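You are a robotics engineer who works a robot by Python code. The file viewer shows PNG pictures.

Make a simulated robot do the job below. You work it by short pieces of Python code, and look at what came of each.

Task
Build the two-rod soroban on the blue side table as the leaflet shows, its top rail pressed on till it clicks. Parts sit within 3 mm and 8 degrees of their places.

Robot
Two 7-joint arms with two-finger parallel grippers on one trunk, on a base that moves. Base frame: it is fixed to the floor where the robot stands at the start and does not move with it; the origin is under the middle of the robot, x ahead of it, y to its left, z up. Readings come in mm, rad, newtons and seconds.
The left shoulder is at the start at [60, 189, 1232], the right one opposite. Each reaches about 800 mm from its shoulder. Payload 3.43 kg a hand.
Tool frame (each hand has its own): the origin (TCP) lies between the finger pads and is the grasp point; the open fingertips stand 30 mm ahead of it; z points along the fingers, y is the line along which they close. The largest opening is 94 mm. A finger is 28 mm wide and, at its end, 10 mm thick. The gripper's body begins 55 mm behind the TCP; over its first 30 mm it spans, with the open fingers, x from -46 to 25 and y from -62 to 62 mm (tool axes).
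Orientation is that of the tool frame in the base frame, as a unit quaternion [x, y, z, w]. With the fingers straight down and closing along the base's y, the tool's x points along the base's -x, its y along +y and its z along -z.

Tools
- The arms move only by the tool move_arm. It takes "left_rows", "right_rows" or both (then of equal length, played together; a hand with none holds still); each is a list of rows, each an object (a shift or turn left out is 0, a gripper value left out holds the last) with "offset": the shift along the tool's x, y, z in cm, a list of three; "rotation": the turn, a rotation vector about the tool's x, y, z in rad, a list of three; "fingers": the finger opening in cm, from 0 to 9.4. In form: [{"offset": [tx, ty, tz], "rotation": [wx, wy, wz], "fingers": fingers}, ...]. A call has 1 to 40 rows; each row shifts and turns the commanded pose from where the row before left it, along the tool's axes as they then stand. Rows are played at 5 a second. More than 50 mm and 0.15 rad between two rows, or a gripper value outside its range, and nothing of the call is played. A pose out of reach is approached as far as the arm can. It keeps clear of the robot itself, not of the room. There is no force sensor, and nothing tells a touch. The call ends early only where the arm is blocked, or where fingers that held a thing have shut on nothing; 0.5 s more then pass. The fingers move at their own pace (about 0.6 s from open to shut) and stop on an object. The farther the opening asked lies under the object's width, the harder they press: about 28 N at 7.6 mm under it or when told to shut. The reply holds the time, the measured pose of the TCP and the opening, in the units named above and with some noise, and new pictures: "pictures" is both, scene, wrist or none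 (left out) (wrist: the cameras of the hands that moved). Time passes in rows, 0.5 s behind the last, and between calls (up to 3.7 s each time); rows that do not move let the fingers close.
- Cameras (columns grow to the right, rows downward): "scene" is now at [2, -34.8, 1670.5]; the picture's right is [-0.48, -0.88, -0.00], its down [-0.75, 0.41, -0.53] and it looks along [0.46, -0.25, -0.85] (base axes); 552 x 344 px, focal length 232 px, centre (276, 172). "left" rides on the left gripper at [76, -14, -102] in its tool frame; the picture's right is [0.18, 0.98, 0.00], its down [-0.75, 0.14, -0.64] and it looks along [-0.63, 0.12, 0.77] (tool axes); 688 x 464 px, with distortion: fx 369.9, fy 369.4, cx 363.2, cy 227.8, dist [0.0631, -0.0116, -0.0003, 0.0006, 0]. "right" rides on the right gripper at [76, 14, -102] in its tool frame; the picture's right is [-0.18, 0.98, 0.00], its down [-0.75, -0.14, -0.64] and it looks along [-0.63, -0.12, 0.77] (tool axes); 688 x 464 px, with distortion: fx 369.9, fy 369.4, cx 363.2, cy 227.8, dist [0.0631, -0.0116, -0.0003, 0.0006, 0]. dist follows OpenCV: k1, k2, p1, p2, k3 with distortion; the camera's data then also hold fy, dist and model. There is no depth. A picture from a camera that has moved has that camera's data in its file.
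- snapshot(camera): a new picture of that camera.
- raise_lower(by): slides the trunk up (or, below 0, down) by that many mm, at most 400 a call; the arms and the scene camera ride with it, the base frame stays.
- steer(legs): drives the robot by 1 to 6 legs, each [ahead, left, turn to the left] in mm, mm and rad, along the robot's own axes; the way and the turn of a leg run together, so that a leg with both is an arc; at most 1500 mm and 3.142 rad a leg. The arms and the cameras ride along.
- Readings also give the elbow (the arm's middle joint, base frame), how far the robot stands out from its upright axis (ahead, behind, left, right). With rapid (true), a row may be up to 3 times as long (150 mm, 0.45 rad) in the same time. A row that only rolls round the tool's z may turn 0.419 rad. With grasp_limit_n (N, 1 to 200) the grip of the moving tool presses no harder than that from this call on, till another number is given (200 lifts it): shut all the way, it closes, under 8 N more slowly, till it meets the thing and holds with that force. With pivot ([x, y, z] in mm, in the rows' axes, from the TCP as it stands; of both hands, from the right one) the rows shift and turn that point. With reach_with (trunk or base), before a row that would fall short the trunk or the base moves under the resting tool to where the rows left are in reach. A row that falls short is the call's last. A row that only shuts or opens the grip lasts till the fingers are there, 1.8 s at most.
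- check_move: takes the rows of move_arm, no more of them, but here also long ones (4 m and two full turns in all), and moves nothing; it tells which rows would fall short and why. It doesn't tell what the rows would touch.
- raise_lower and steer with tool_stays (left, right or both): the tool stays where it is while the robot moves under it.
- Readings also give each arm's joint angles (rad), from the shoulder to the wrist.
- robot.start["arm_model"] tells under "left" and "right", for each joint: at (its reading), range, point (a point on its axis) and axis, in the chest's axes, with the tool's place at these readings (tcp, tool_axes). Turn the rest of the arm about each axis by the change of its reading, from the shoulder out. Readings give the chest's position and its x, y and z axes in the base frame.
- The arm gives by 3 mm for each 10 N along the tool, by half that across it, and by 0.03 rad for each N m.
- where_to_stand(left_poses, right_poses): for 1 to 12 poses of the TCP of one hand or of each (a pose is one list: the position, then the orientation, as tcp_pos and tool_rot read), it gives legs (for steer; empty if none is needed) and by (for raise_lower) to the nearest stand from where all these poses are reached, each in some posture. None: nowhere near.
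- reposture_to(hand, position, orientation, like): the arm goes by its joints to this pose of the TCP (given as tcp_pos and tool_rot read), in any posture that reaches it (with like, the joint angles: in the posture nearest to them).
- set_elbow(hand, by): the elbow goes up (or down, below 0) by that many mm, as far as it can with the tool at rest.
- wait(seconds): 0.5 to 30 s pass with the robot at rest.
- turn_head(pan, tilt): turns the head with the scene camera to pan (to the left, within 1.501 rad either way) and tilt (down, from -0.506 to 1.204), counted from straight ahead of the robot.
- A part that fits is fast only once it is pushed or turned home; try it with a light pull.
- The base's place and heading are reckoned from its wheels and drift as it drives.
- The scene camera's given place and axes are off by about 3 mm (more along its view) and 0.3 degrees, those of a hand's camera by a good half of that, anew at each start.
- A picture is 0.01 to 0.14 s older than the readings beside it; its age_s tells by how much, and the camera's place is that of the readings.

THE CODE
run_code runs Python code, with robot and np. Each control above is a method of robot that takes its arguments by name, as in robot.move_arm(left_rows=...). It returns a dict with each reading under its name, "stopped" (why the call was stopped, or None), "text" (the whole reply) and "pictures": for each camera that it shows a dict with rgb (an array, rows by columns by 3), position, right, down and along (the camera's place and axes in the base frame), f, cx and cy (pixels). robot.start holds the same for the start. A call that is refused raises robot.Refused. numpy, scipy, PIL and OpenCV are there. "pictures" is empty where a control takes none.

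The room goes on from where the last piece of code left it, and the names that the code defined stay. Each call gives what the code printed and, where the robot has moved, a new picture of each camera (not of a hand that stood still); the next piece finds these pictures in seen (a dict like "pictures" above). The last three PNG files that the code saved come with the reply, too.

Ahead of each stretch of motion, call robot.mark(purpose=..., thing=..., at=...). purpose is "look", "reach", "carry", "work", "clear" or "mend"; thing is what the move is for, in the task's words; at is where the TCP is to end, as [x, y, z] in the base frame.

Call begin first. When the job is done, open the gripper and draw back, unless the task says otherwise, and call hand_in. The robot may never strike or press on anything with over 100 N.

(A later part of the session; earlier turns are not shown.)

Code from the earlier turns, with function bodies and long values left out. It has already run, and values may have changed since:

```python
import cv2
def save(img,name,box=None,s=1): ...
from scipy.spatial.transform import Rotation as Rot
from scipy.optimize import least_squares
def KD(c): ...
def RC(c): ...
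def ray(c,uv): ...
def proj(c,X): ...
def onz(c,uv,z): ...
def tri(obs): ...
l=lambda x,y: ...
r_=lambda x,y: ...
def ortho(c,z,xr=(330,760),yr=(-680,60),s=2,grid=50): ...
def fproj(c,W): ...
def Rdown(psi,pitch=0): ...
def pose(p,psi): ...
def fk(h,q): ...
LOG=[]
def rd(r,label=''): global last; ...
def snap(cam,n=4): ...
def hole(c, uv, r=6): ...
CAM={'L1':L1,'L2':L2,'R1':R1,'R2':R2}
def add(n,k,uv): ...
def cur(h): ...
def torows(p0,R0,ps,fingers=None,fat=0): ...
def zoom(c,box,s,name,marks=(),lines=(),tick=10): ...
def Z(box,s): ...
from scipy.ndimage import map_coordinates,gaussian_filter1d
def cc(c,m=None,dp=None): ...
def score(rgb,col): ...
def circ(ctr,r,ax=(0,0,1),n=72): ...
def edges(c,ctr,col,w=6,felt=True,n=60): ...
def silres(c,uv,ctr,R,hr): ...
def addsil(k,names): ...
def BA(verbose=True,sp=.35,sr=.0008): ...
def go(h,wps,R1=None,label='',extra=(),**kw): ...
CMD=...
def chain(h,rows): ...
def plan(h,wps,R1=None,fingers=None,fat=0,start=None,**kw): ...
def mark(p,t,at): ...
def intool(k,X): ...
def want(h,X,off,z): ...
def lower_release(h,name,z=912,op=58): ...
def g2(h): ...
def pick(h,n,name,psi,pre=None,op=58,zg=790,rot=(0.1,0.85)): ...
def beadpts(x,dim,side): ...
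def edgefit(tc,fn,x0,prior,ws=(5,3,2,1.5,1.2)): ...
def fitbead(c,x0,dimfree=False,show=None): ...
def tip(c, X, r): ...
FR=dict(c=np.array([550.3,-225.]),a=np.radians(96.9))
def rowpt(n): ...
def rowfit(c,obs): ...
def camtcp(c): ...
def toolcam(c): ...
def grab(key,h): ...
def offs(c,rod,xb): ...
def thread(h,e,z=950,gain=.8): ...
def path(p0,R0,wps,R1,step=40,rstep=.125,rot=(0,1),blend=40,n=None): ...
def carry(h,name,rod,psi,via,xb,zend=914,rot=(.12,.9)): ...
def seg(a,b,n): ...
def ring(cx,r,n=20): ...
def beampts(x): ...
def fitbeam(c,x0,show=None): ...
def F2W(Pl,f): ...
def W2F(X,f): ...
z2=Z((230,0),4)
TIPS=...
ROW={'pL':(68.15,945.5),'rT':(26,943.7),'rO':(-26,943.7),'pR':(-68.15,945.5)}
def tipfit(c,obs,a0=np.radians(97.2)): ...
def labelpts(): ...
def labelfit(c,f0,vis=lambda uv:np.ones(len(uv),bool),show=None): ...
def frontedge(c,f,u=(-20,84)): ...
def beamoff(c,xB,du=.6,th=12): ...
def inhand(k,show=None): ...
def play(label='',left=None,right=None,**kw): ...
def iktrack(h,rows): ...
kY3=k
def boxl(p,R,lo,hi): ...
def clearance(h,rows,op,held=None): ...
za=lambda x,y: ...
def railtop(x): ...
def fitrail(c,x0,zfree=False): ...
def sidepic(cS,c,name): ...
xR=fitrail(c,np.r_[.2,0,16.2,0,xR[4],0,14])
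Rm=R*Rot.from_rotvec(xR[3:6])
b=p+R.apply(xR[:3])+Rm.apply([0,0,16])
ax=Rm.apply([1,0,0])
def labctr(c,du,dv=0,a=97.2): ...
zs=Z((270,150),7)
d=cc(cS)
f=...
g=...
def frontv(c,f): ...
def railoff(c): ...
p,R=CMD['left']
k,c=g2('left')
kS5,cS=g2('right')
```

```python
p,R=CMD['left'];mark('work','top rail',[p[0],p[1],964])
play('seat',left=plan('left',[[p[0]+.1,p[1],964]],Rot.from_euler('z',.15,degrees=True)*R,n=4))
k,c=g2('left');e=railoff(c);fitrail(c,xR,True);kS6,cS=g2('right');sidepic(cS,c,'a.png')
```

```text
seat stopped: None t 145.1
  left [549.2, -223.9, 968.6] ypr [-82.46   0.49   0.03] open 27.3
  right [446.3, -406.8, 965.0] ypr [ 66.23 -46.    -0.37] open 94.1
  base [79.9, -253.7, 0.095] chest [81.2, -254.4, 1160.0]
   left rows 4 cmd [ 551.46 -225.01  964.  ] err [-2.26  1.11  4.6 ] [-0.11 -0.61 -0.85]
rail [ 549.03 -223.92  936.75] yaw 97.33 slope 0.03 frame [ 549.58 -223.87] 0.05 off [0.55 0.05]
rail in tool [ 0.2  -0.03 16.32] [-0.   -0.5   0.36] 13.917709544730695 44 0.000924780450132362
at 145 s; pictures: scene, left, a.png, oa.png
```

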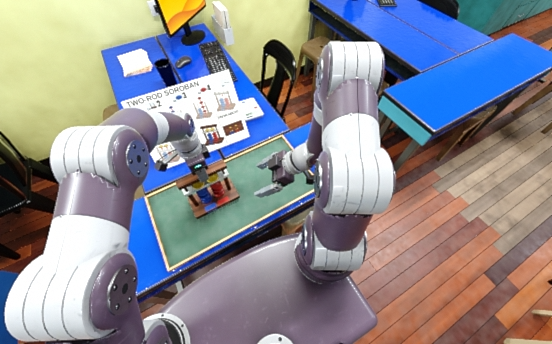

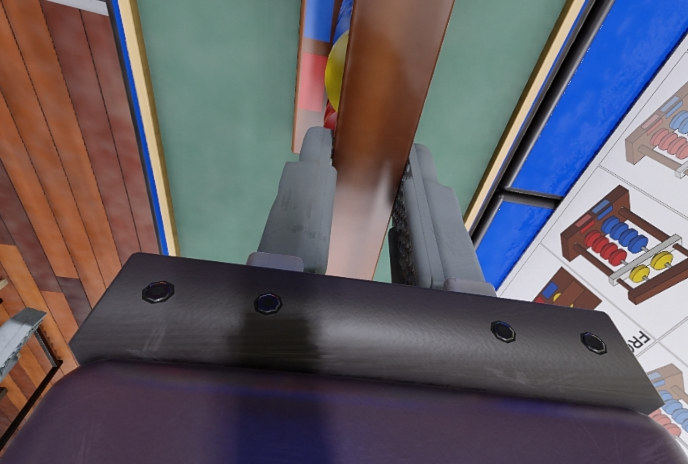

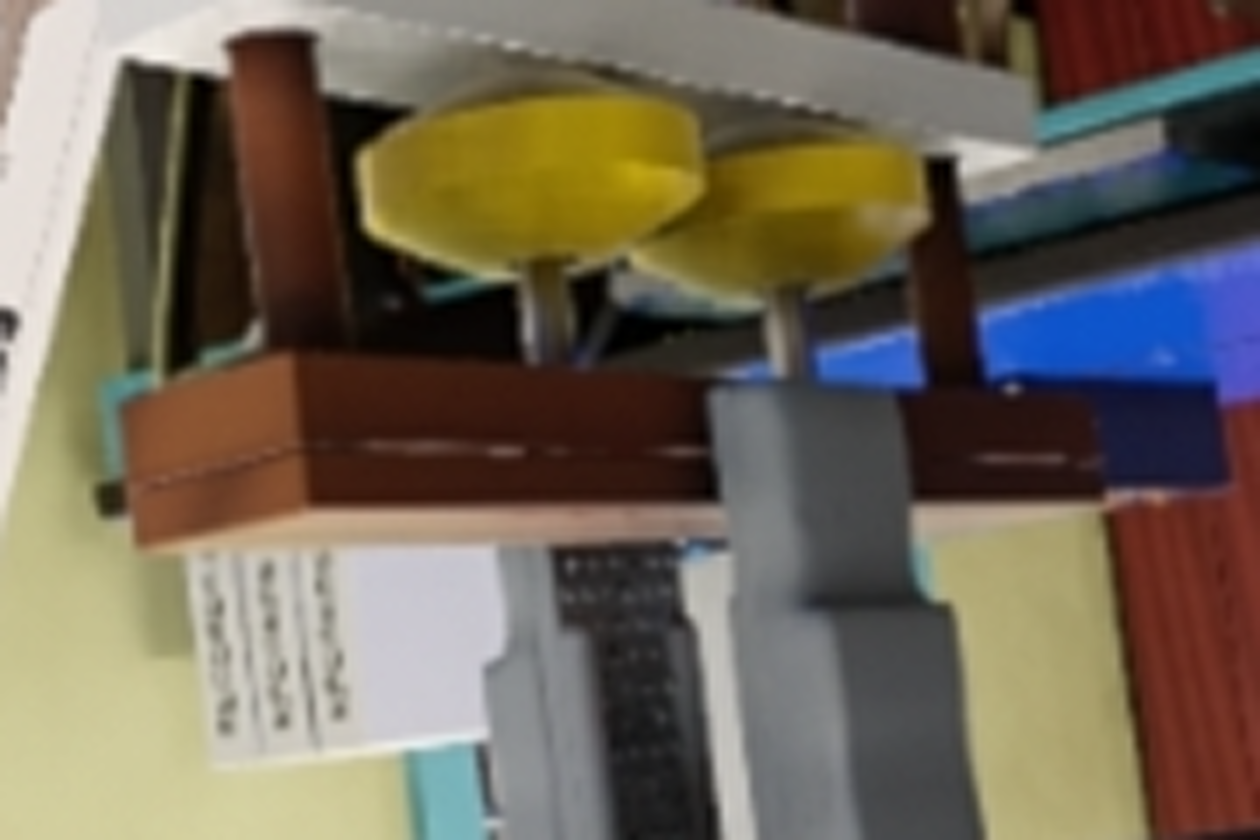

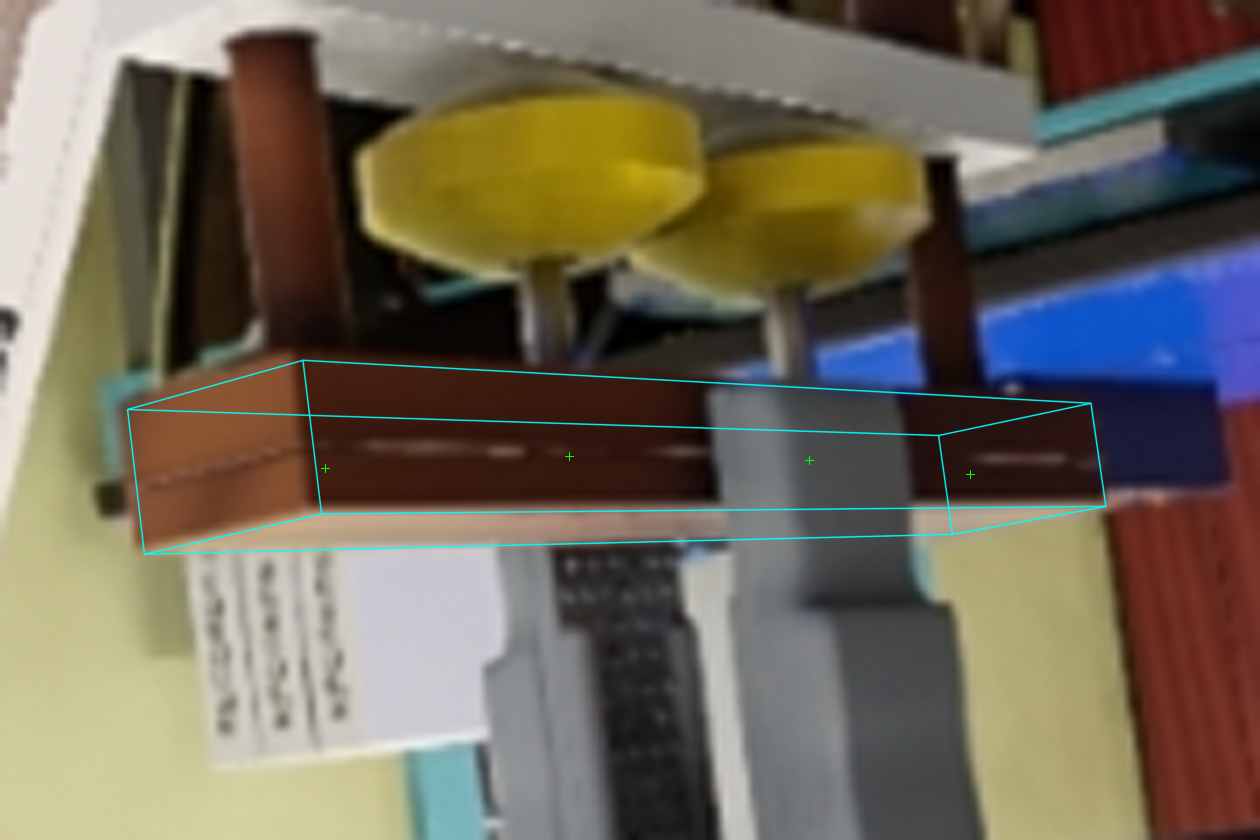

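```python
def shift(a,b,box):
    A=a['rgb'][box[1]:box[3],box[0]:box[2]].astype(float);yy,xx=np.mgrid[box[1]:box[3],box[0]:box[2]];B=b['rgb'].astype(float)
    def f(s):
        S=np.stack([map_coordinates(B[...,j],[yy+s[1],xx+s[0]],order=3) for j in range(3)],-1);return ((S-S.mean())/S.std()-(A-A.mean())/A.std()).ravel()
    r_=cv2.matchTemplate(b['rgb'][max(box[1]-10,0):box[3]+10,box[0]-6:box[2]+6],a['rgb'][box[1]:box[3],box[0]:box[2]],cv2.TM_CCOEFF_NORMED);j,i=np.unravel_index(r_.argmax(),r_.shape)
    return least_squares(f,[i-6+.01,j-min(box[1],10)+.01],diff_step=None).x
BOX=dict(rail=(284,203,330,232),beam=(282,130,325,160),leaflet=(60,90,160,190))
def cmp(a,b): print({n:shift(a,b,x) for n,x in BOX.items()})
p,R=CMD['left'];mark('work','top rail',[p[0],p[1],966])
play('press',left=plan('left',[[p[0],p[1],955.5]],n=3)+[{}])
k,c=g2('left');e=railoff(c);fitrail(c,xR,True);kS7,cS=g2('right');sidepic(cS,c,'a.png');cmp(CAM[kS6],cS)
```

```text
press stopped: None t 146.0
  left [549.2, -223.8, 968.5] ypr [-82.46   0.32   0.02] open 27.3
  right [443.8, -406.4, 965.7] ypr [ 66.49 -45.95  -0.59] open 94.1
  base [79.9, -253.7, 0.095] chest [78.9, -255.1, 1160.2]
   left rows 4 cmd [ 551.46 -225.01  955.5 ] err [-2.26  1.21 13.  ] [-2.93 -0.8  -0.85]
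rail [ 548.44 -223.58  936.63] yaw 97.39 slope -0.02 frame [ 548.82 -223.41] 0.04 off [0.38 0.18]
rail in tool [ 0.2  -0.06 16.11] [-0.   -0.5   0.46] 13.917709546793573 44 0.0011459147128065061
{'rail': array([-0.99, -0.41]), 'beam': array([-1.45, -0.14]), 'leaflet': array([-0.72, -0.55])}
at 146 s; pictures: scene, a.png, oa.png
```

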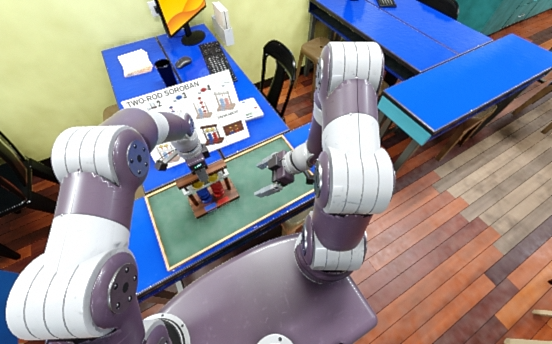

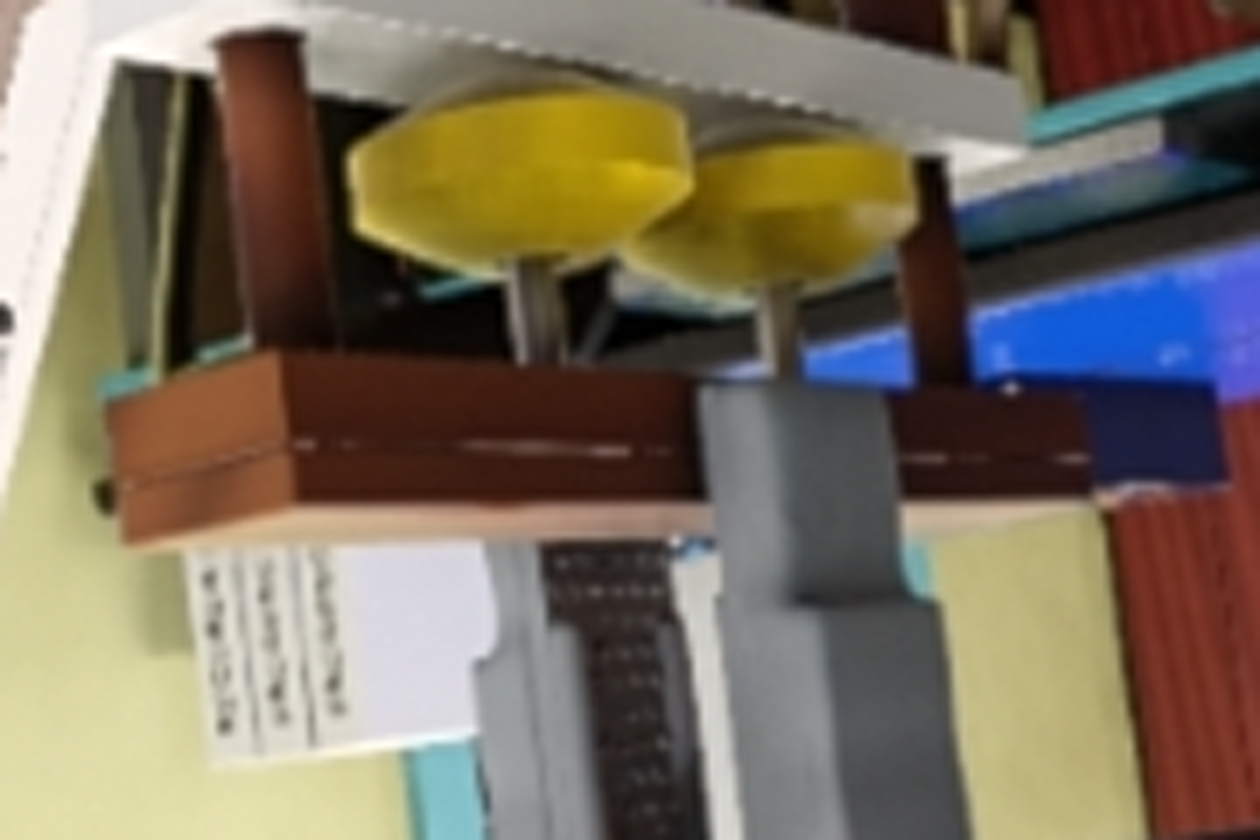

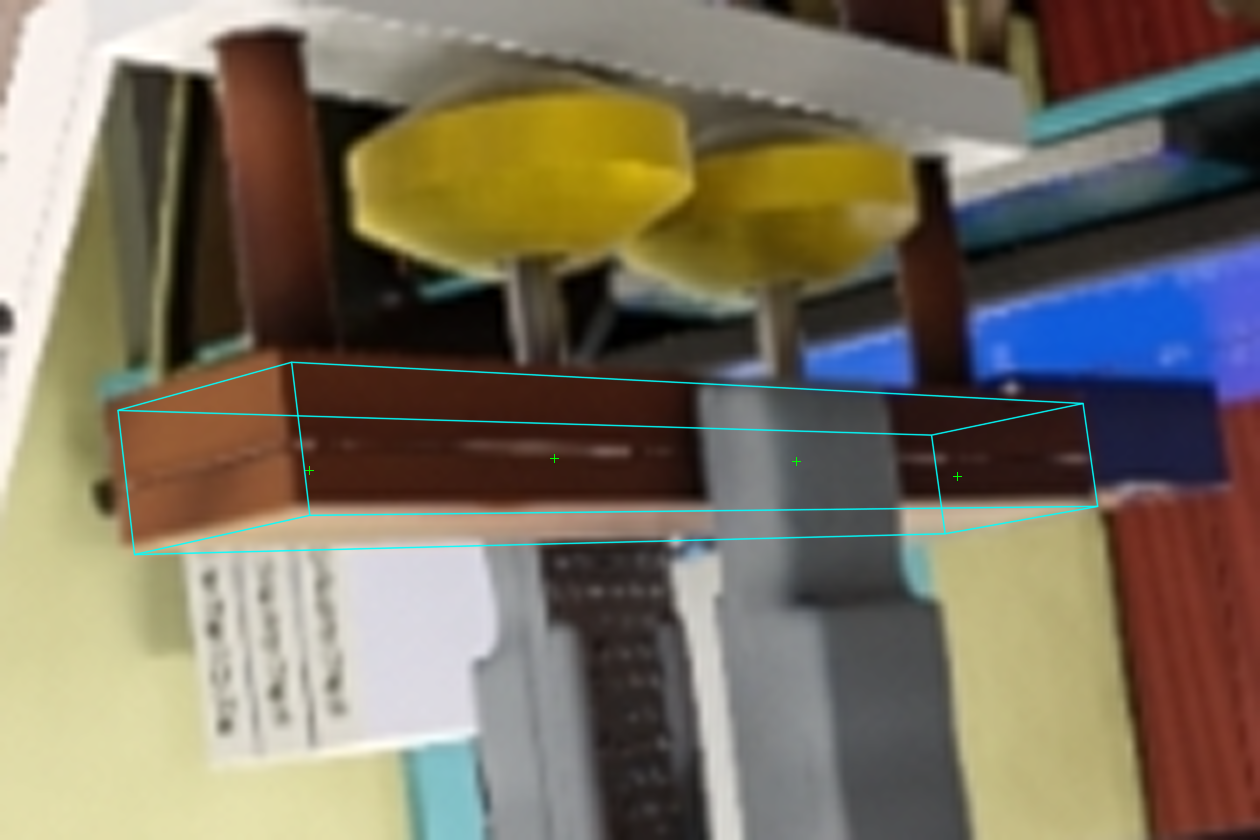

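```python
p,R=CMD['left'];mark('work','top rail',[p[0],p[1],972])
play('pull',left=plan('left',[[p[0]-.6,p[1]+.3,972.5]],n=4))
k,c=g2('left');e=railoff(c);fitrail(c,xR,True);kS8,cS=g2('right');BOX['base']=(330,2,420,40);cmp(CAM[kS6],cS)
save(np.hstack([CAM[kS6]['rgb'][:260,230:460][::-1,::-1],cS['rgb'][:260,230:460][::-1,::-1]]),'a.png',None,3.3)
```

```text
pull stopped: None t 147.3
  left [551.0, -224.9, 974.7] ypr [-82.46   0.33  -0.14] open 27.3
  right [445.3, -405.6, 966.2] ypr [ 66.25 -45.85  -0.42] open 94.1
  base [80.0, -253.7, 0.095] chest [80.8, -255.7, 1158.8]
   left rows 4 cmd [ 550.86 -224.71  972.5 ] err [ 0.14 -0.19  2.2 ] [-3.12  2.02 -0.84]
rail [ 550.31 -223.73  942.26] yaw 97.32 slope -0.02 frame [ 550.53 -224.05] -0.24 off [ 0.22 -0.33]
rail in tool [ 0.2  -0.07 16.  ] [-0.   -0.5   0.47] 13.917709547273818 43 0.0009860433329626078
{'rail': array([0.88, 7.03]), 'beam': array([-0.47, -0.12]), 'leaflet': array([-0.16, -0.23]), 'base': array([-0.39, -0.41])}
at 147 s; pictures: scene, left, a.png
```

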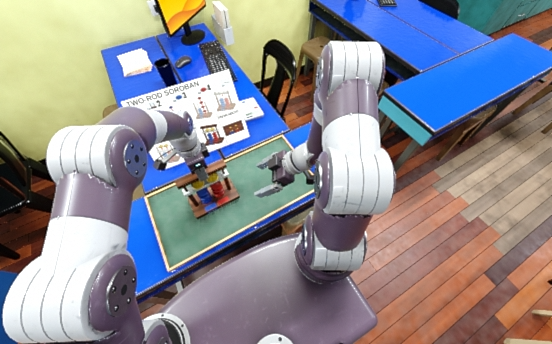

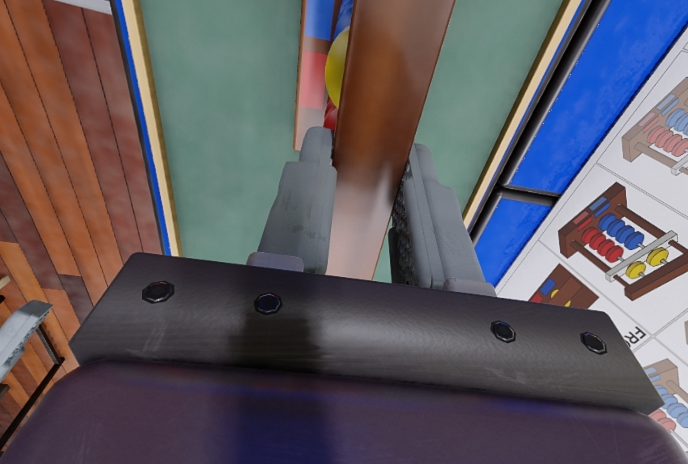

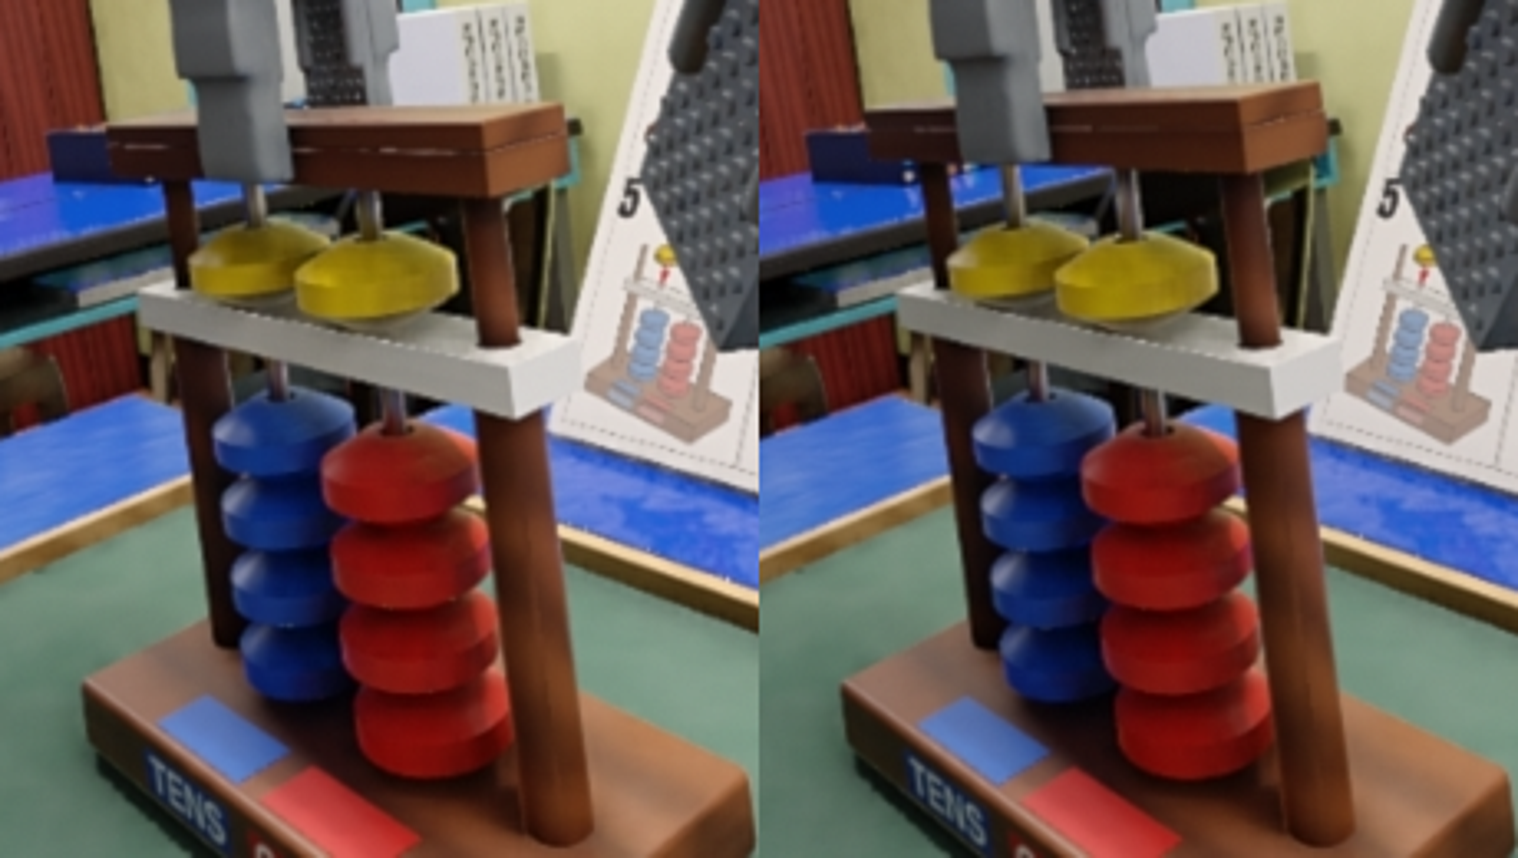

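```python
kb=[kk for kk,q in CAM.items() if q['name']=='right' and abs(q['tcp'][0][1]+224)<3 and q['tcp'][0][2]>980][0];z3=Z((260,0),4)
for kk,a_,b_ in[('R6',z2(783,391),[z2(1045,386),z2(1055,487)]),('R7',z2(816,463),[z2(1100,457),z2(1112,563)]),(kb,z3(686,567),[z3(948,560),z3(958,660)])]:
    d=cc(CAM[kk]);print(kk,(onz(d,a_,777)-onz(d,b_,771.7))[:,:2].ravel())
def rimrel(c):
    f=np.r_[549.3,-224.3,np.radians(97.2)];d=cc(c);S=c['rgb'][...,0].astype(float)-c['rgb'][...,1];out=[]
    for v0,zz,sg,us in[(-48,777,1,np.arange(-85,86,2.)),(-163,757,-1,np.arange(-85,150,3.))]:
        U=[]
        for u in us:
            vs=v0+sg*np.arange(-7,7,.05);uv=fproj(d,F2W(np.c_[0*vs+u,vs,0*vs+zz],f))
            if uv[:,1].min()<2 or uv[:,1].max()>(112 if sg>0 else 200): continue
            s_=map_coordinates(S,[uv[:,1],uv[:,0]],order=1);U.append([u,vs[np.argmax(s_>3)]])
        U=np.array(U);pf=np.polyfit(U[:,0],U[:,1],1);out.append([np.polyval(pf,20),np.degrees(pf[0])])
    return np.array(out[0])-out[1]
for kk in ['R7','R12','R19','R24','R29','R34',kb,'L40','L46',kY3,k]: print(kk,rimrel(CAM[kk]))
for lab,r in LOG[-5:]: print(lab,r['left_joint angles'],r['chest position'],r['chest axes'][2],r['trunk travel left (down, up)'])
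```

```text
R6 [ 63.23  -5.83  69.86 -31.73]
R7 [ 62.36  -5.81  69.77 -31.53]
R52 [ 61.45  -4.86  68.71 -31.88]
R7 [117.3    0.15]
R12 [117.41   0.27]
R19 [117.61   0.12]
R24 [117.3   -0.06]
R29 [117.14  -0.2 ]
R34 [117.51  -0.28]
R52 [117.36  -0.09]
L40 [117.37  -0.42]
L46 [117.64  -0.37]
L66 [117.81  -0.07]
L82 [117.93  -0.48]
carry [-0.468, 0.518, 0.513, 1.281, -0.007, 0.833, -1.079] [82.9, -255.4, 1159.9] [0.0016, -0.0007, 1.0] [-732.0, 258.0]
align [-0.464, 0.536, 0.513, 1.269, -0.009, 0.827, -1.073] [83.0, -255.5, 1159.8] [0.0018, -0.0008, 1.0] [-732.0, 258.0]
seat [-0.464, 0.56, 0.524, 1.26, -0.01, 0.801, -1.065] [81.2, -254.4, 1160.0] [0.0002, -0.0011, 1.0] [-732.0, 258.0]
press [-0.463, 0.567, 0.52, 1.255, -0.007, 0.801, -1.066] [78.9, -255.1, 1160.2] [-0.0013, -0.0011, 1.0] [-732.0, 258.0]
pull [-0.463, 0.548, 0.518, 1.267, -0.007, 0.812, -1.066] [80.8, -255.7, 1158.8] [0.0012, -0.0012, 1.0] [-732.0, 258.0]
at 147 s; pictures: none, as the robot has not moved
```

```python
p,R=CMD['left'];mark('mend','top rail',[p[0],p[1],994])
play('liftclear',left=plan('left',[[p[0],p[1],994]],n=3))
mark('mend','top rail',[p[0],p[1],968])
play('again',left=plan('left',[[p[0]+.3,p[1]-.2,979]],n=3))
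k,c=g2('left');e=railoff(c);fitrail(c,xR,True);kS9,cS=g2('right');sidepic(cS,c,'a.png');cmp(CAM[kS5],cS)
```

```text
liftclear stopped: None t 148.1
  left [549.7, -223.2, 996.1] ypr [-82.46   0.66  -0.12] open 27.3
  right [447.6, -405.9, 965.3] ypr [ 66.35 -45.98  -0.25] open 94.1
  base [79.9, -253.7, 0.095] chest [81.1, -255.3, 1158.8]
   left rows 3 cmd [ 550.86 -224.71  994.  ] err [-1.16  1.51  2.1 ] [ 2.52  2.4  -0.84]
again stopped: None t 149.0
  left [549.7, -224.1, 980.0] ypr [-82.46   0.5   -0.13] open 27.3
  right [447.7, -406.0, 965.2] ypr [ 66.35 -45.98  -0.25] open 94.1
  base [79.9, -253.7, 0.095] chest [81.3, -255.2, 1158.8]
   left rows 3 cmd [ 551.16 -224.91  979.  ] err [-1.46  0.81  1.  ] [-0.3   2.21 -0.84]
rail [ 548.7  -223.77  948.43] yaw 97.38 slope -0.0 frame [ 549.65 -225.3 ] -0.31 off [ 0.96 -1.53]
rail in tool [ 0.2  -0.08 16.03] [-0.   -0.5   0.46] 13.91770954488827 43 0.0009959098539295136
{'rail': array([ 0.08, -0.52]), 'beam': array([-0.43,  0.34]), 'leaflet': array([ 0.05, -0.03]), 'base': array([-0.38,  0.06])}
at 149 s; pictures: scene, left, a.png, oa.png
```

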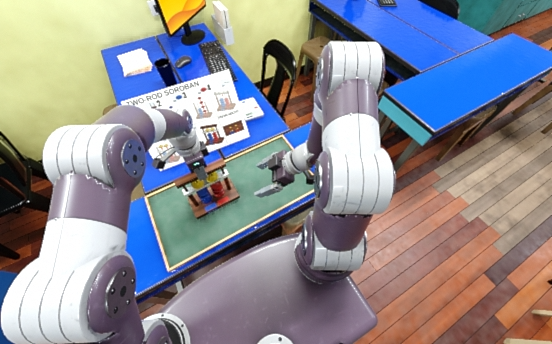

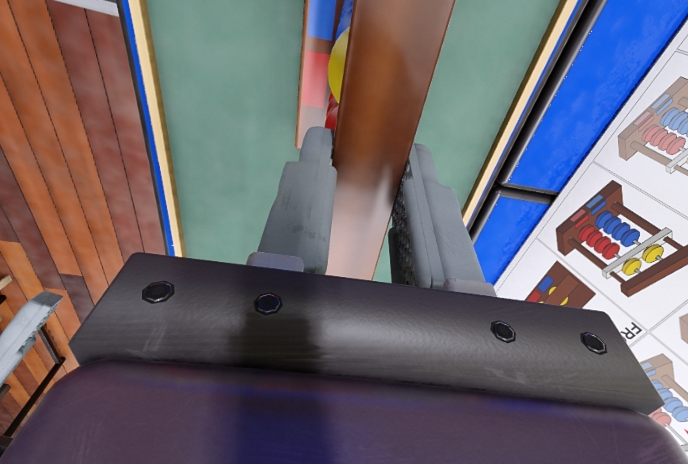

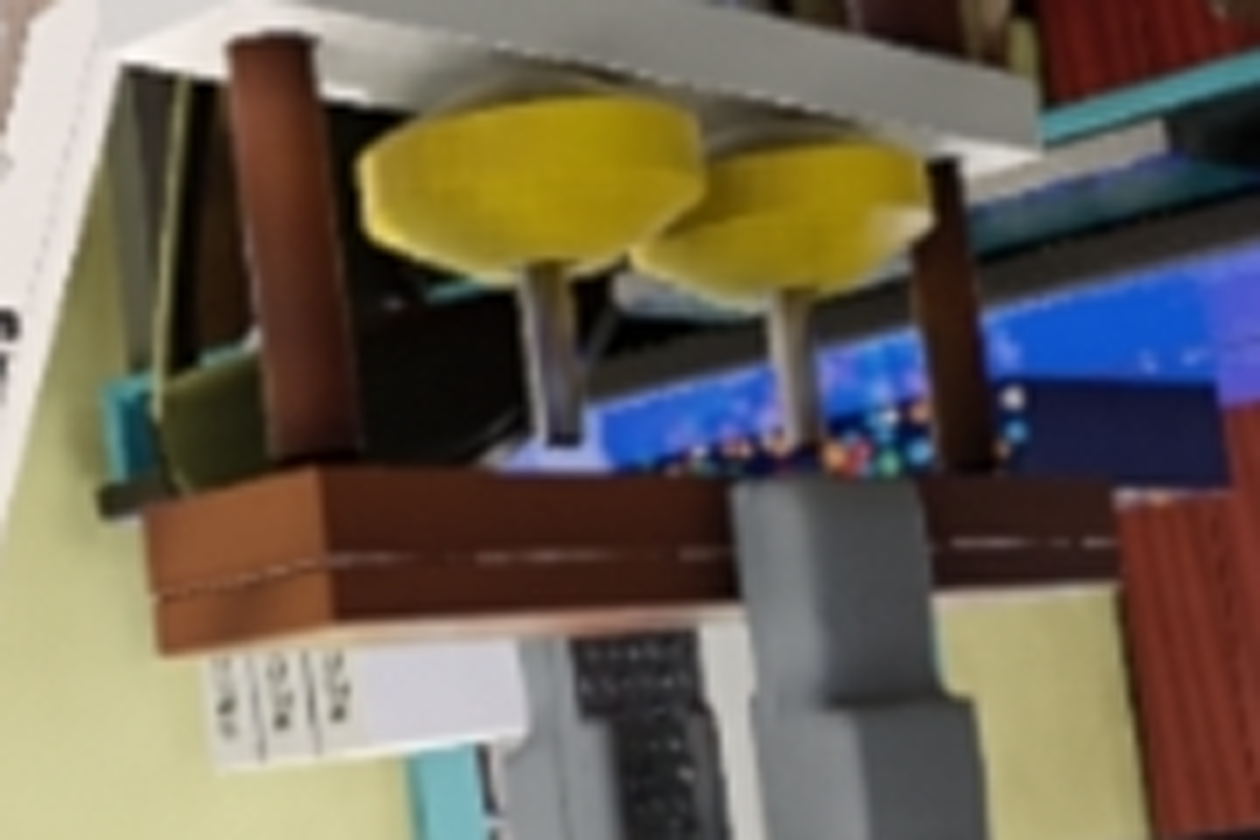

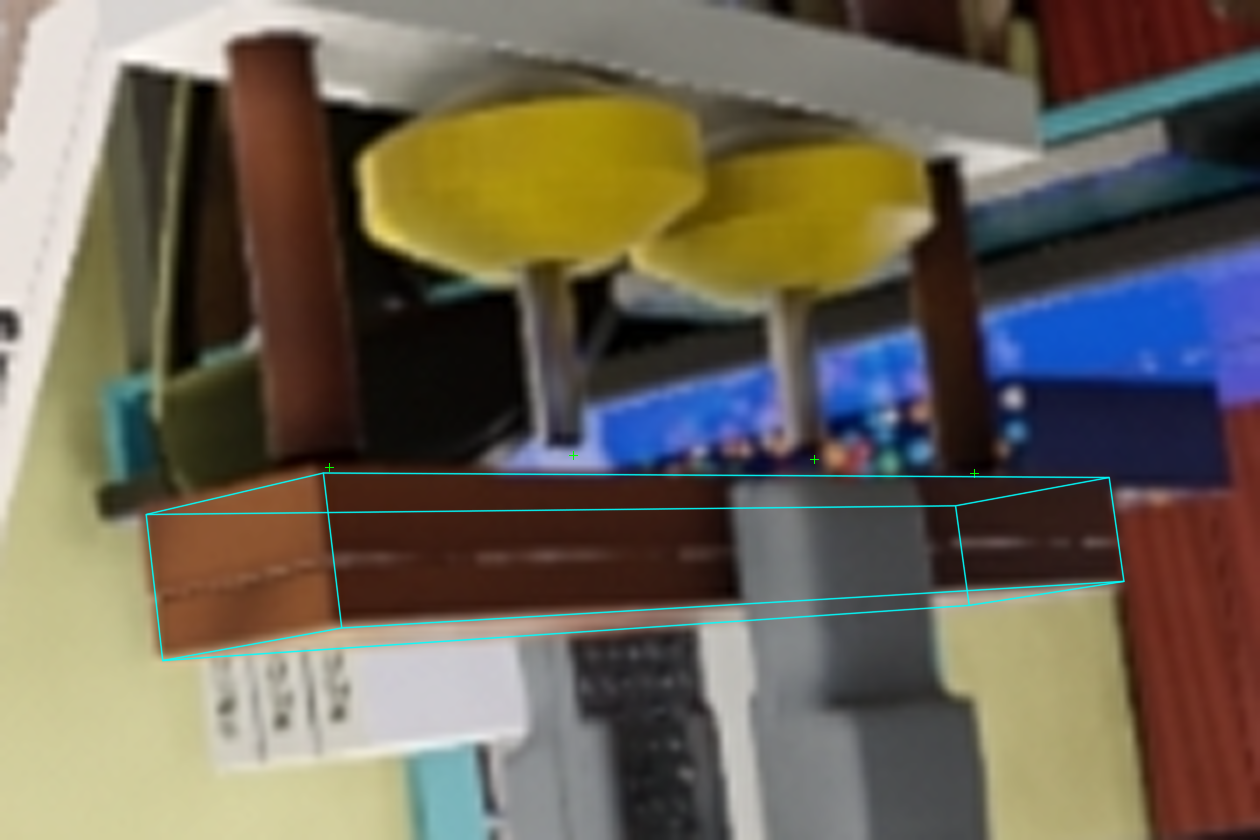

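```python
p,R=CMD['left'];q=p[:2]+[.6,-.9];mark('work','top rail',[*q,968])
rows=plan('left',[[*q,977.5]],n=1);rows+=plan('left',[[*q,964]],n=3,start=chain('left',rows))
play('seat',left=rows)
assert last['left_tcp_pos'][2]<971
kS10,cS=g2('right');cmp(CAM[kS6],cS)
play('press',left=plan('left',[[*q,950]],n=4)+[{},{},{}])
k,c=g2('left');e=railoff(c);fitrail(c,xR,True);kS11,cS=g2('right');sidepic(cS,c,'a.png');cmp(CAM[kS6],cS)
```

```text
seat stopped: None t 150.2
  left [550.0, -223.3, 968.7] ypr [-82.46   0.57  -0.04] open 27.3
  right [447.2, -405.9, 965.4] ypr [ 66.25 -45.85  -0.42] open 94.1
  base [79.9, -253.7, 0.095] chest [80.7, -254.6, 1160.0]
   left rows 4 cmd [ 551.76 -225.81  964.  ] err [-1.76  2.51  4.7 ] [ 1.21  0.89 -0.84]
{'rail': array([-0.34,  0.1 ]), 'beam': array([-0.73,  0.42]), 'leaflet': array([-0.31,  0.03]), 'base': array([-0.57,  0.02])}
press stopped: None t 151.7
  left [550.0, -224.7, 963.0] ypr [-82.46   0.49   0.03] open 27.3
  right [444.7, -406.2, 966.0] ypr [ 66.45 -45.86  -0.51] open 94.1
  base [79.9, -253.7, 0.095] chest [77.9, -253.7, 1158.9]
   left rows 7 cmd [ 551.76 -225.81  950.  ] err [-1.76  1.11 13.  ] [-0.11 -0.61 -0.85]
rail [ 549.37 -224.45  930.92] yaw 97.38 slope -0.14 frame [ 549.64 -224.01] -0.17 off [0.28 0.44]
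rail in tool [ 0.2  -0.13 10.47] [-0.   -0.5   0.58] 13.91770954788155 40 0.0007756243388661044
{'rail': array([-1.53, -0.51]), 'beam': array([-2.58,  0.14]), 'leaflet': array([-1.19, -0.75]), 'base': array([-2.13,  0.08])}
at 152 s; pictures: scene, left, a.png, oa.png
```

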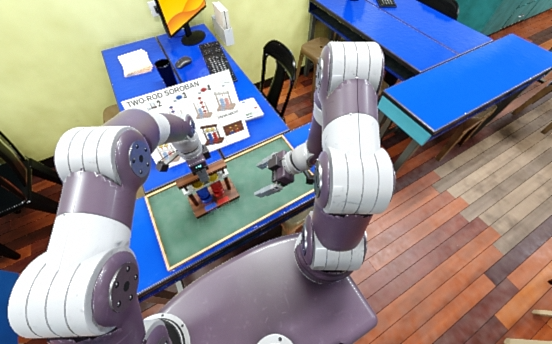

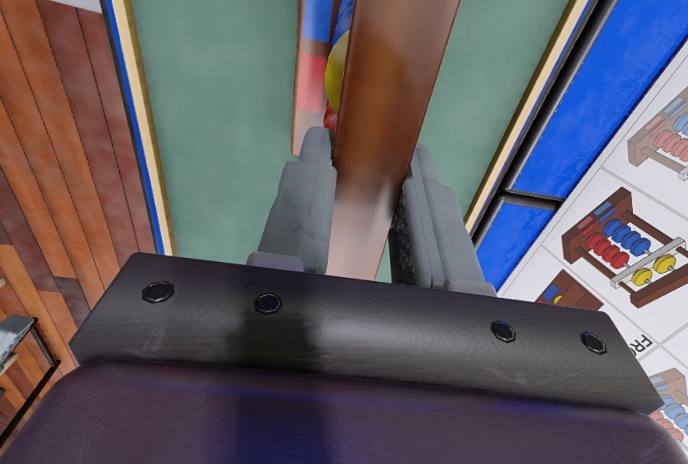

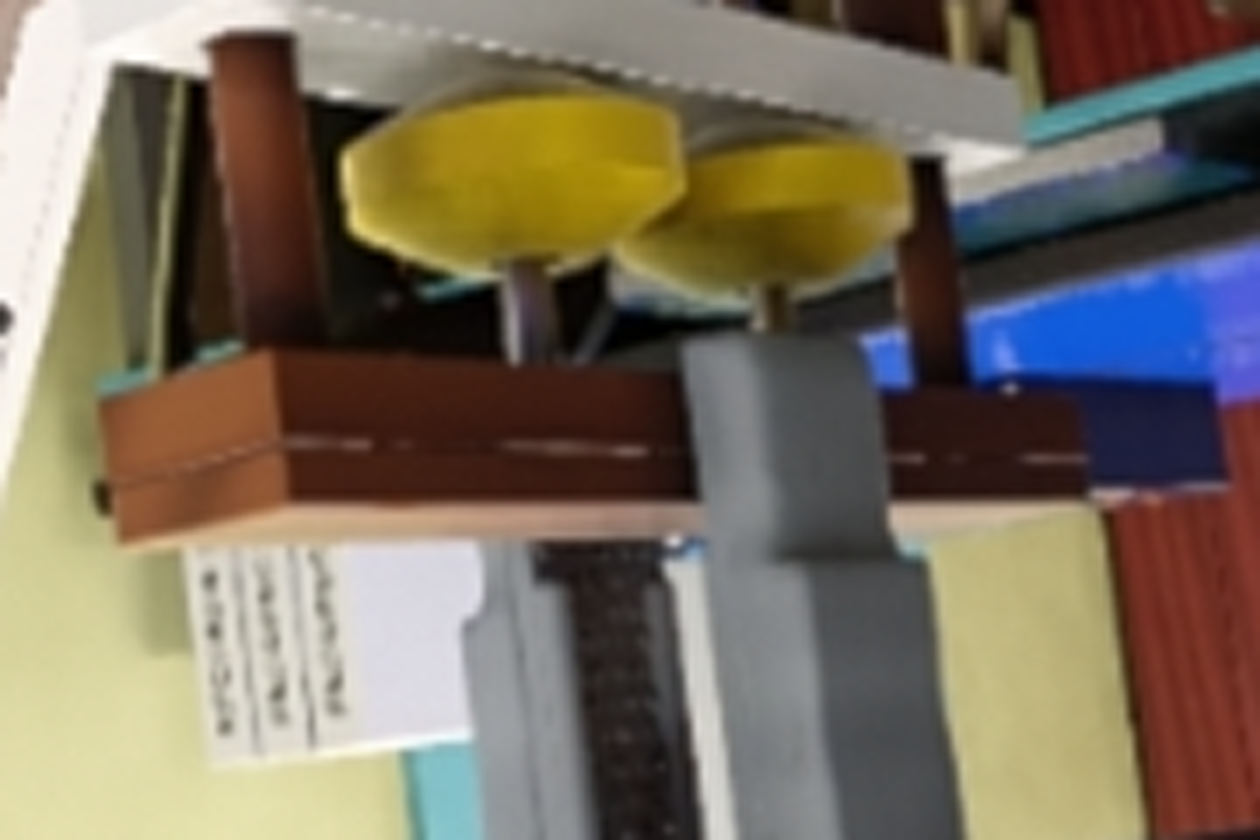

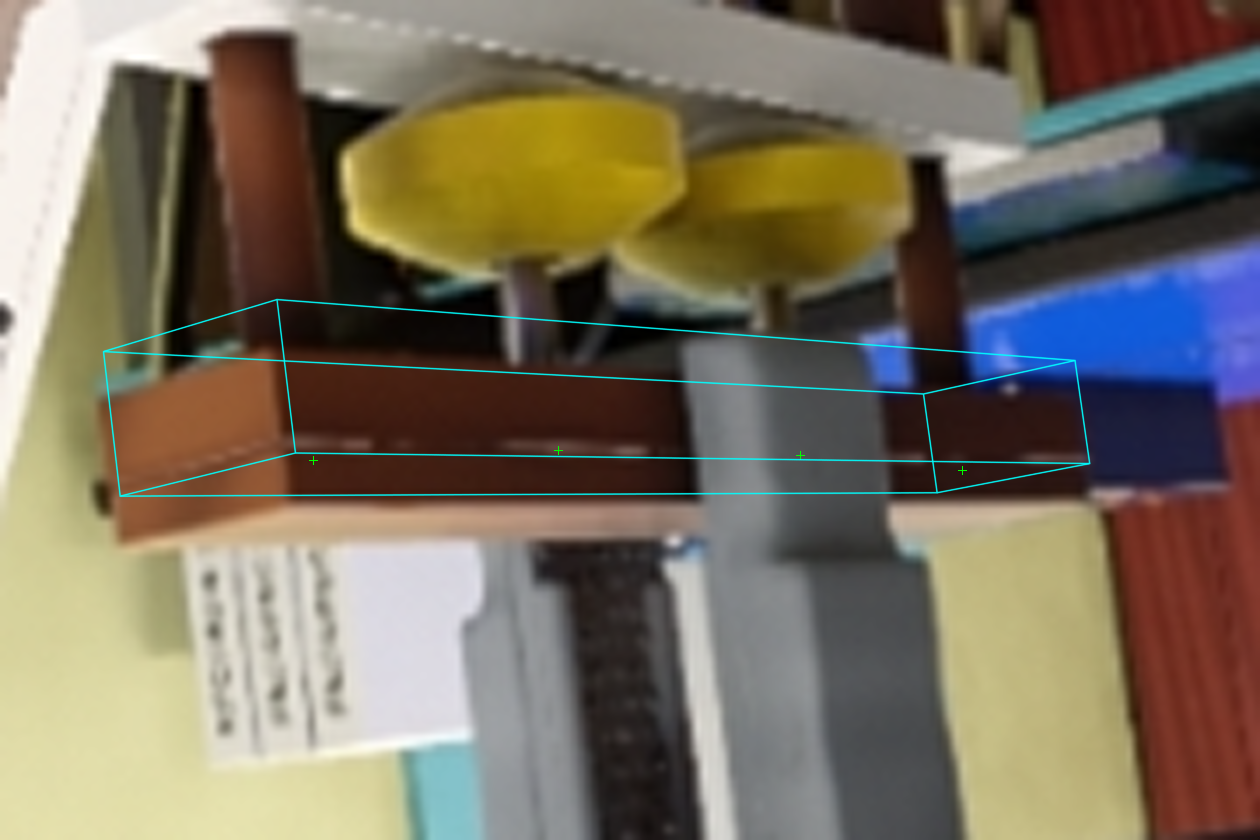

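```python
BOX['rail']=(294,205,330,228)
def gap(cS):
    # height of the rail's top front edge over the beam's top front edge, mm, at both ends; and beam z
    d=cc(cS);f=np.r_[549.8,-224,np.radians(97.4)];G_=cS['rgb'].astype(float).mean(2);out=[]
    for us,v,z0,sg in[(np.arange(-76,-40,1.5),-14,952,1),(np.arange(35,70,1.5),-14,952,1),(np.arange(-76,-60,1.),-12,886,1),(np.arange(-50,50,2.),-12,886,1)]:
        zs_=z0+np.arange(-5,7,.05);A=0
        for u in us:
            uv=fproj(d,F2W(np.c_[0*zs_+u,0*zs_+v,zs_],f));A=A+map_coordinates(G_,[uv[:,1],uv[:,0]],order=1)
        out.append(zs_[np.argmax(sg*gaussian_filter1d(A,8,order=1))])
    return np.array(out),round(out[0]-out[2],2)
p,R=CMD['left'];mark('work','top rail',[p[0],p[1],964])
play('pull',left=plan('left',[[p[0]-.6,p[1]+.4,963.3]],n=5))
k,c=g2('left');e=railoff(c);kS12,cS=g2('right');cmp(CAM[kS10],cS)
for kk in(kS6,kS7,kS8,kS10,kS11,kS12): print(kk,gap(CAM[kk]))
save(np.hstack([CAM[kS10]['rgb'][:260,230:460][::-1,::-1],cS['rgb'][:260,230:460][::-1,::-1]]),'a.png',None,3.3)
```

```text
pull stopped: None t 152.8
  left [550.2, -224.6, 963.1] ypr [-82.46   0.5   -0.13] open 27.3
  right [447.7, -405.0, 965.0] ypr [ 66.15 -45.96  -0.45] open 94.1
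  base [80.0, -253.8, 0.095] chest [81.4, -255.0, 1159.2]
   left rows 5 cmd [ 551.16 -225.41  963.3 ] err [-0.96  0.81 -0.2 ] [-0.3   2.21 -0.84]
rail [ 549.56 -224.39  931.01] yaw 97.37 slope -0.15 frame [ 549.65 -223.94] -0.18 off [0.1  0.44]
{'rail': array([0.99, 0.38]), 'beam': array([0.74, 0.42]), 'leaflet': array([0.66, 0.4 ]), 'base': array([0.72, 0.21])}
R79 (array([952.  , 952.1 , 884.9 , 884.95]), np.float64(67.1))
R81 (array([951.5 , 951.65, 884.2 , 884.25]), np.float64(67.3))
R83 (array([957.85, 957.8 , 885.3 , 885.25]), np.float64(72.55))
R86 (array([952.3, 952. , 885.8, 885.5]), np.float64(66.5))
R88 (array([952.45, 952.65, 886.35, 886.1 ]), np.float64(66.1))
R90 (array([952.35, 952.3 , 886.3 , 886.15]), np.float64(66.05))
at 153 s; pictures: scene, a.png
```

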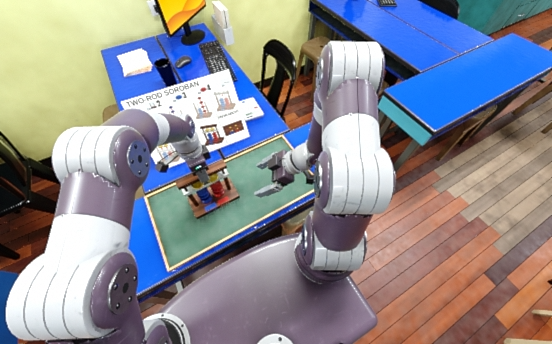

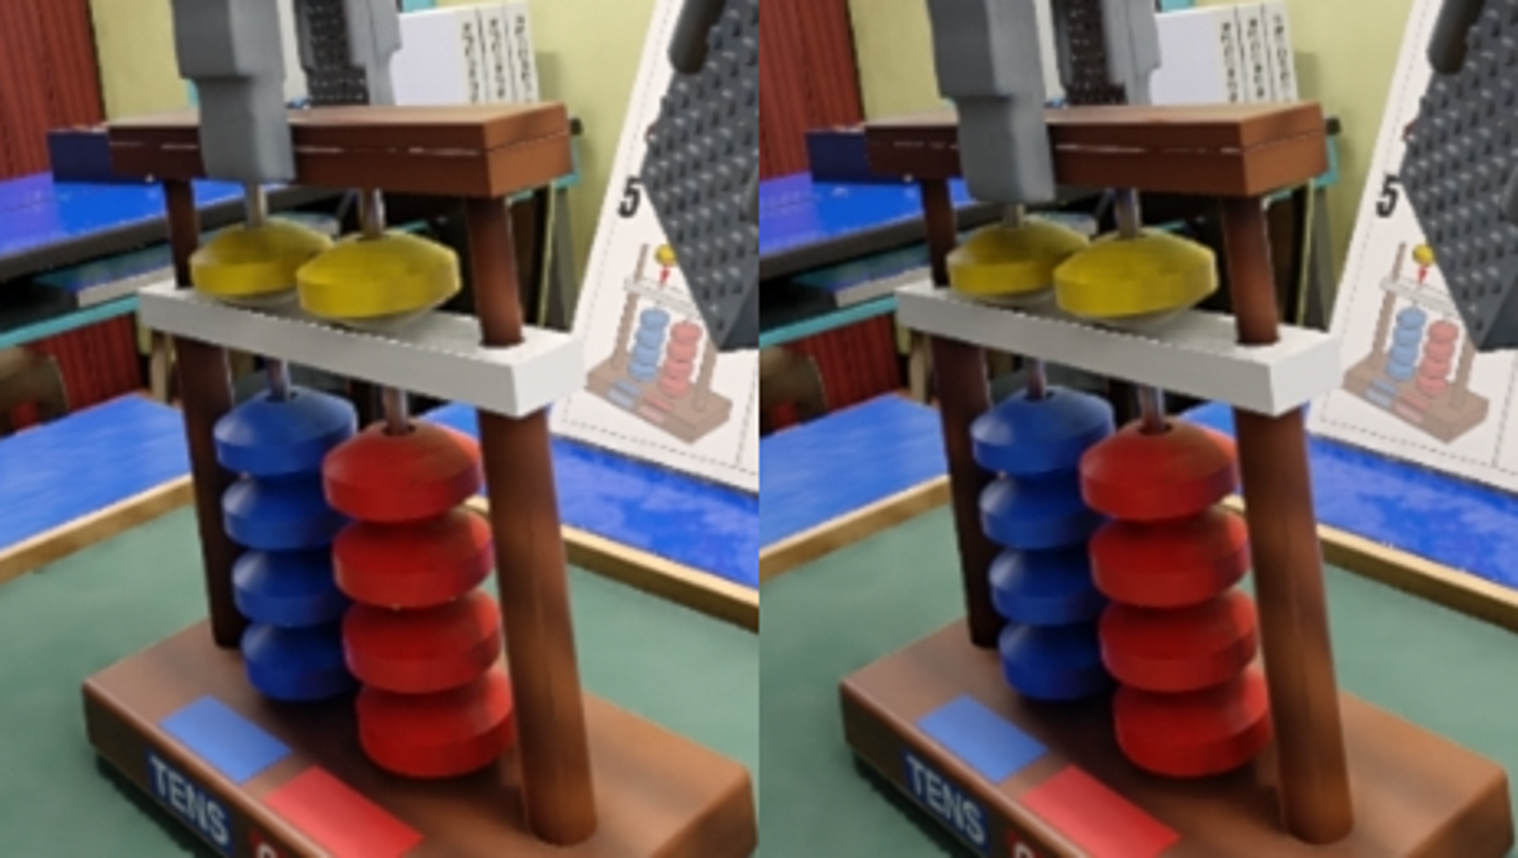

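```python
p,R=CMD['left']
play('pull',left=plan('left',[[p[0],p[1],964.4]],n=2))
k,c=g2('left');e=railoff(c);fitrail(c,np.r_[xR[:2],10.5,xR[3:]],True);kS13,cS=g2('right');cmp(CAM[kS12],cS);print(gap(cS),last['left_joint angles'],LOG[-2][1]['left_joint angles'])
```

```text
pull stopped: None t 153.3
  left [550.0, -224.5, 963.1] ypr [-82.54   0.24   0.1 ] open 27.3
  right [447.4, -404.9, 965.2] ypr [ 66.15 -45.96  -0.45] open 94.1
  base [80.0, -253.7, 0.095] chest [81.7, -255.1, 1159.4]
   left rows 2 cmd [ 551.16 -225.41  964.4 ] err [-1.16  0.91 -1.3 ] [-4.25 -2.3  -2.36]
rail [ 549.39 -224.67  930.76] yaw 97.2 slope -0.08 frame [ 549.45 -223.87] -0.0 off [0.05 0.8 ]
rail in tool [ 0.2  -0.05 10.65] [-0.   -0.5   0.56] 13.917709550421824 41 0.0009095022564284405
{'rail': array([ 0.41, -0.38]), 'beam': array([ 0.26, -0.36]), 'leaflet': array([-0.09, -0.25]), 'base': array([ 0.25, -0.23])}
(array([952.4 , 952.45, 886.05, 886.  ]), np.float64(66.35)) [-0.464, 0.562, 0.529, 1.269, -0.007, 0.782, -1.066] [-0.464, 0.564, 0.527, 1.265, -0.007, 0.785, -1.063]
at 153 s; pictures: scene
```

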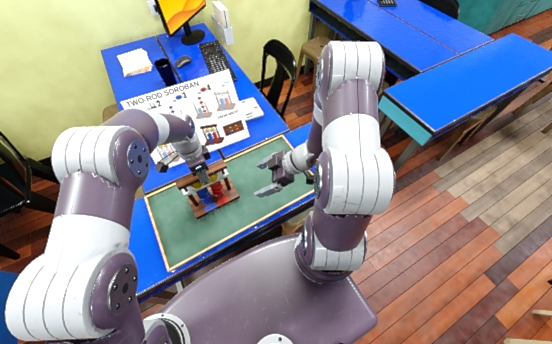

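```python
mark('clear','top rail',CMD['left'][0]);play('open',left=[{'fingers':7.0}])
k,c=g2('left');fitrail(c,np.r_[xR[:2],12,xR[3:]],True);kS14,cS=g2('right');cmp(CAM[kS13],cS);print(gap(cS))
save(np.hstack([CAM[kS13]['rgb'][:260,230:460][::-1,::-1],cS['rgb'][:260,230:460][::-1,::-1]]),'a.png',None,3.3)
```

```text
open stopped: None t 154.1
  left [549.8, -222.5, 964.6] ypr [-82.62   0.52  -0.45] open 70.0
  right [447.3, -404.8, 965.1] ypr [ 66.28 -45.94  -0.5 ] open 94.1
  base [79.9, -253.7, 0.095] chest [81.3, -254.7, 1159.6]
   left rows 1 cmd [ 551.16 -225.41  964.4 ] err [-1.36  2.91  0.2 ] [-0.67  7.87 -3.64]
rail in tool [ 0.2  -0.3  13.38] [-0.   -0.5   0.46] 13.917709548582957 43 0.0011071325956148875
{'rail': array([-0.09, -0.08]), 'beam': array([-0.22, -0.09]), 'leaflet': array([-0.45, -0.02]), 'base': array([-0.27, -0.08])}
(array([952.2 , 952.45, 885.85, 885.9 ]), np.float64(66.35))
at 154 s; pictures: scene, left, a.png
```

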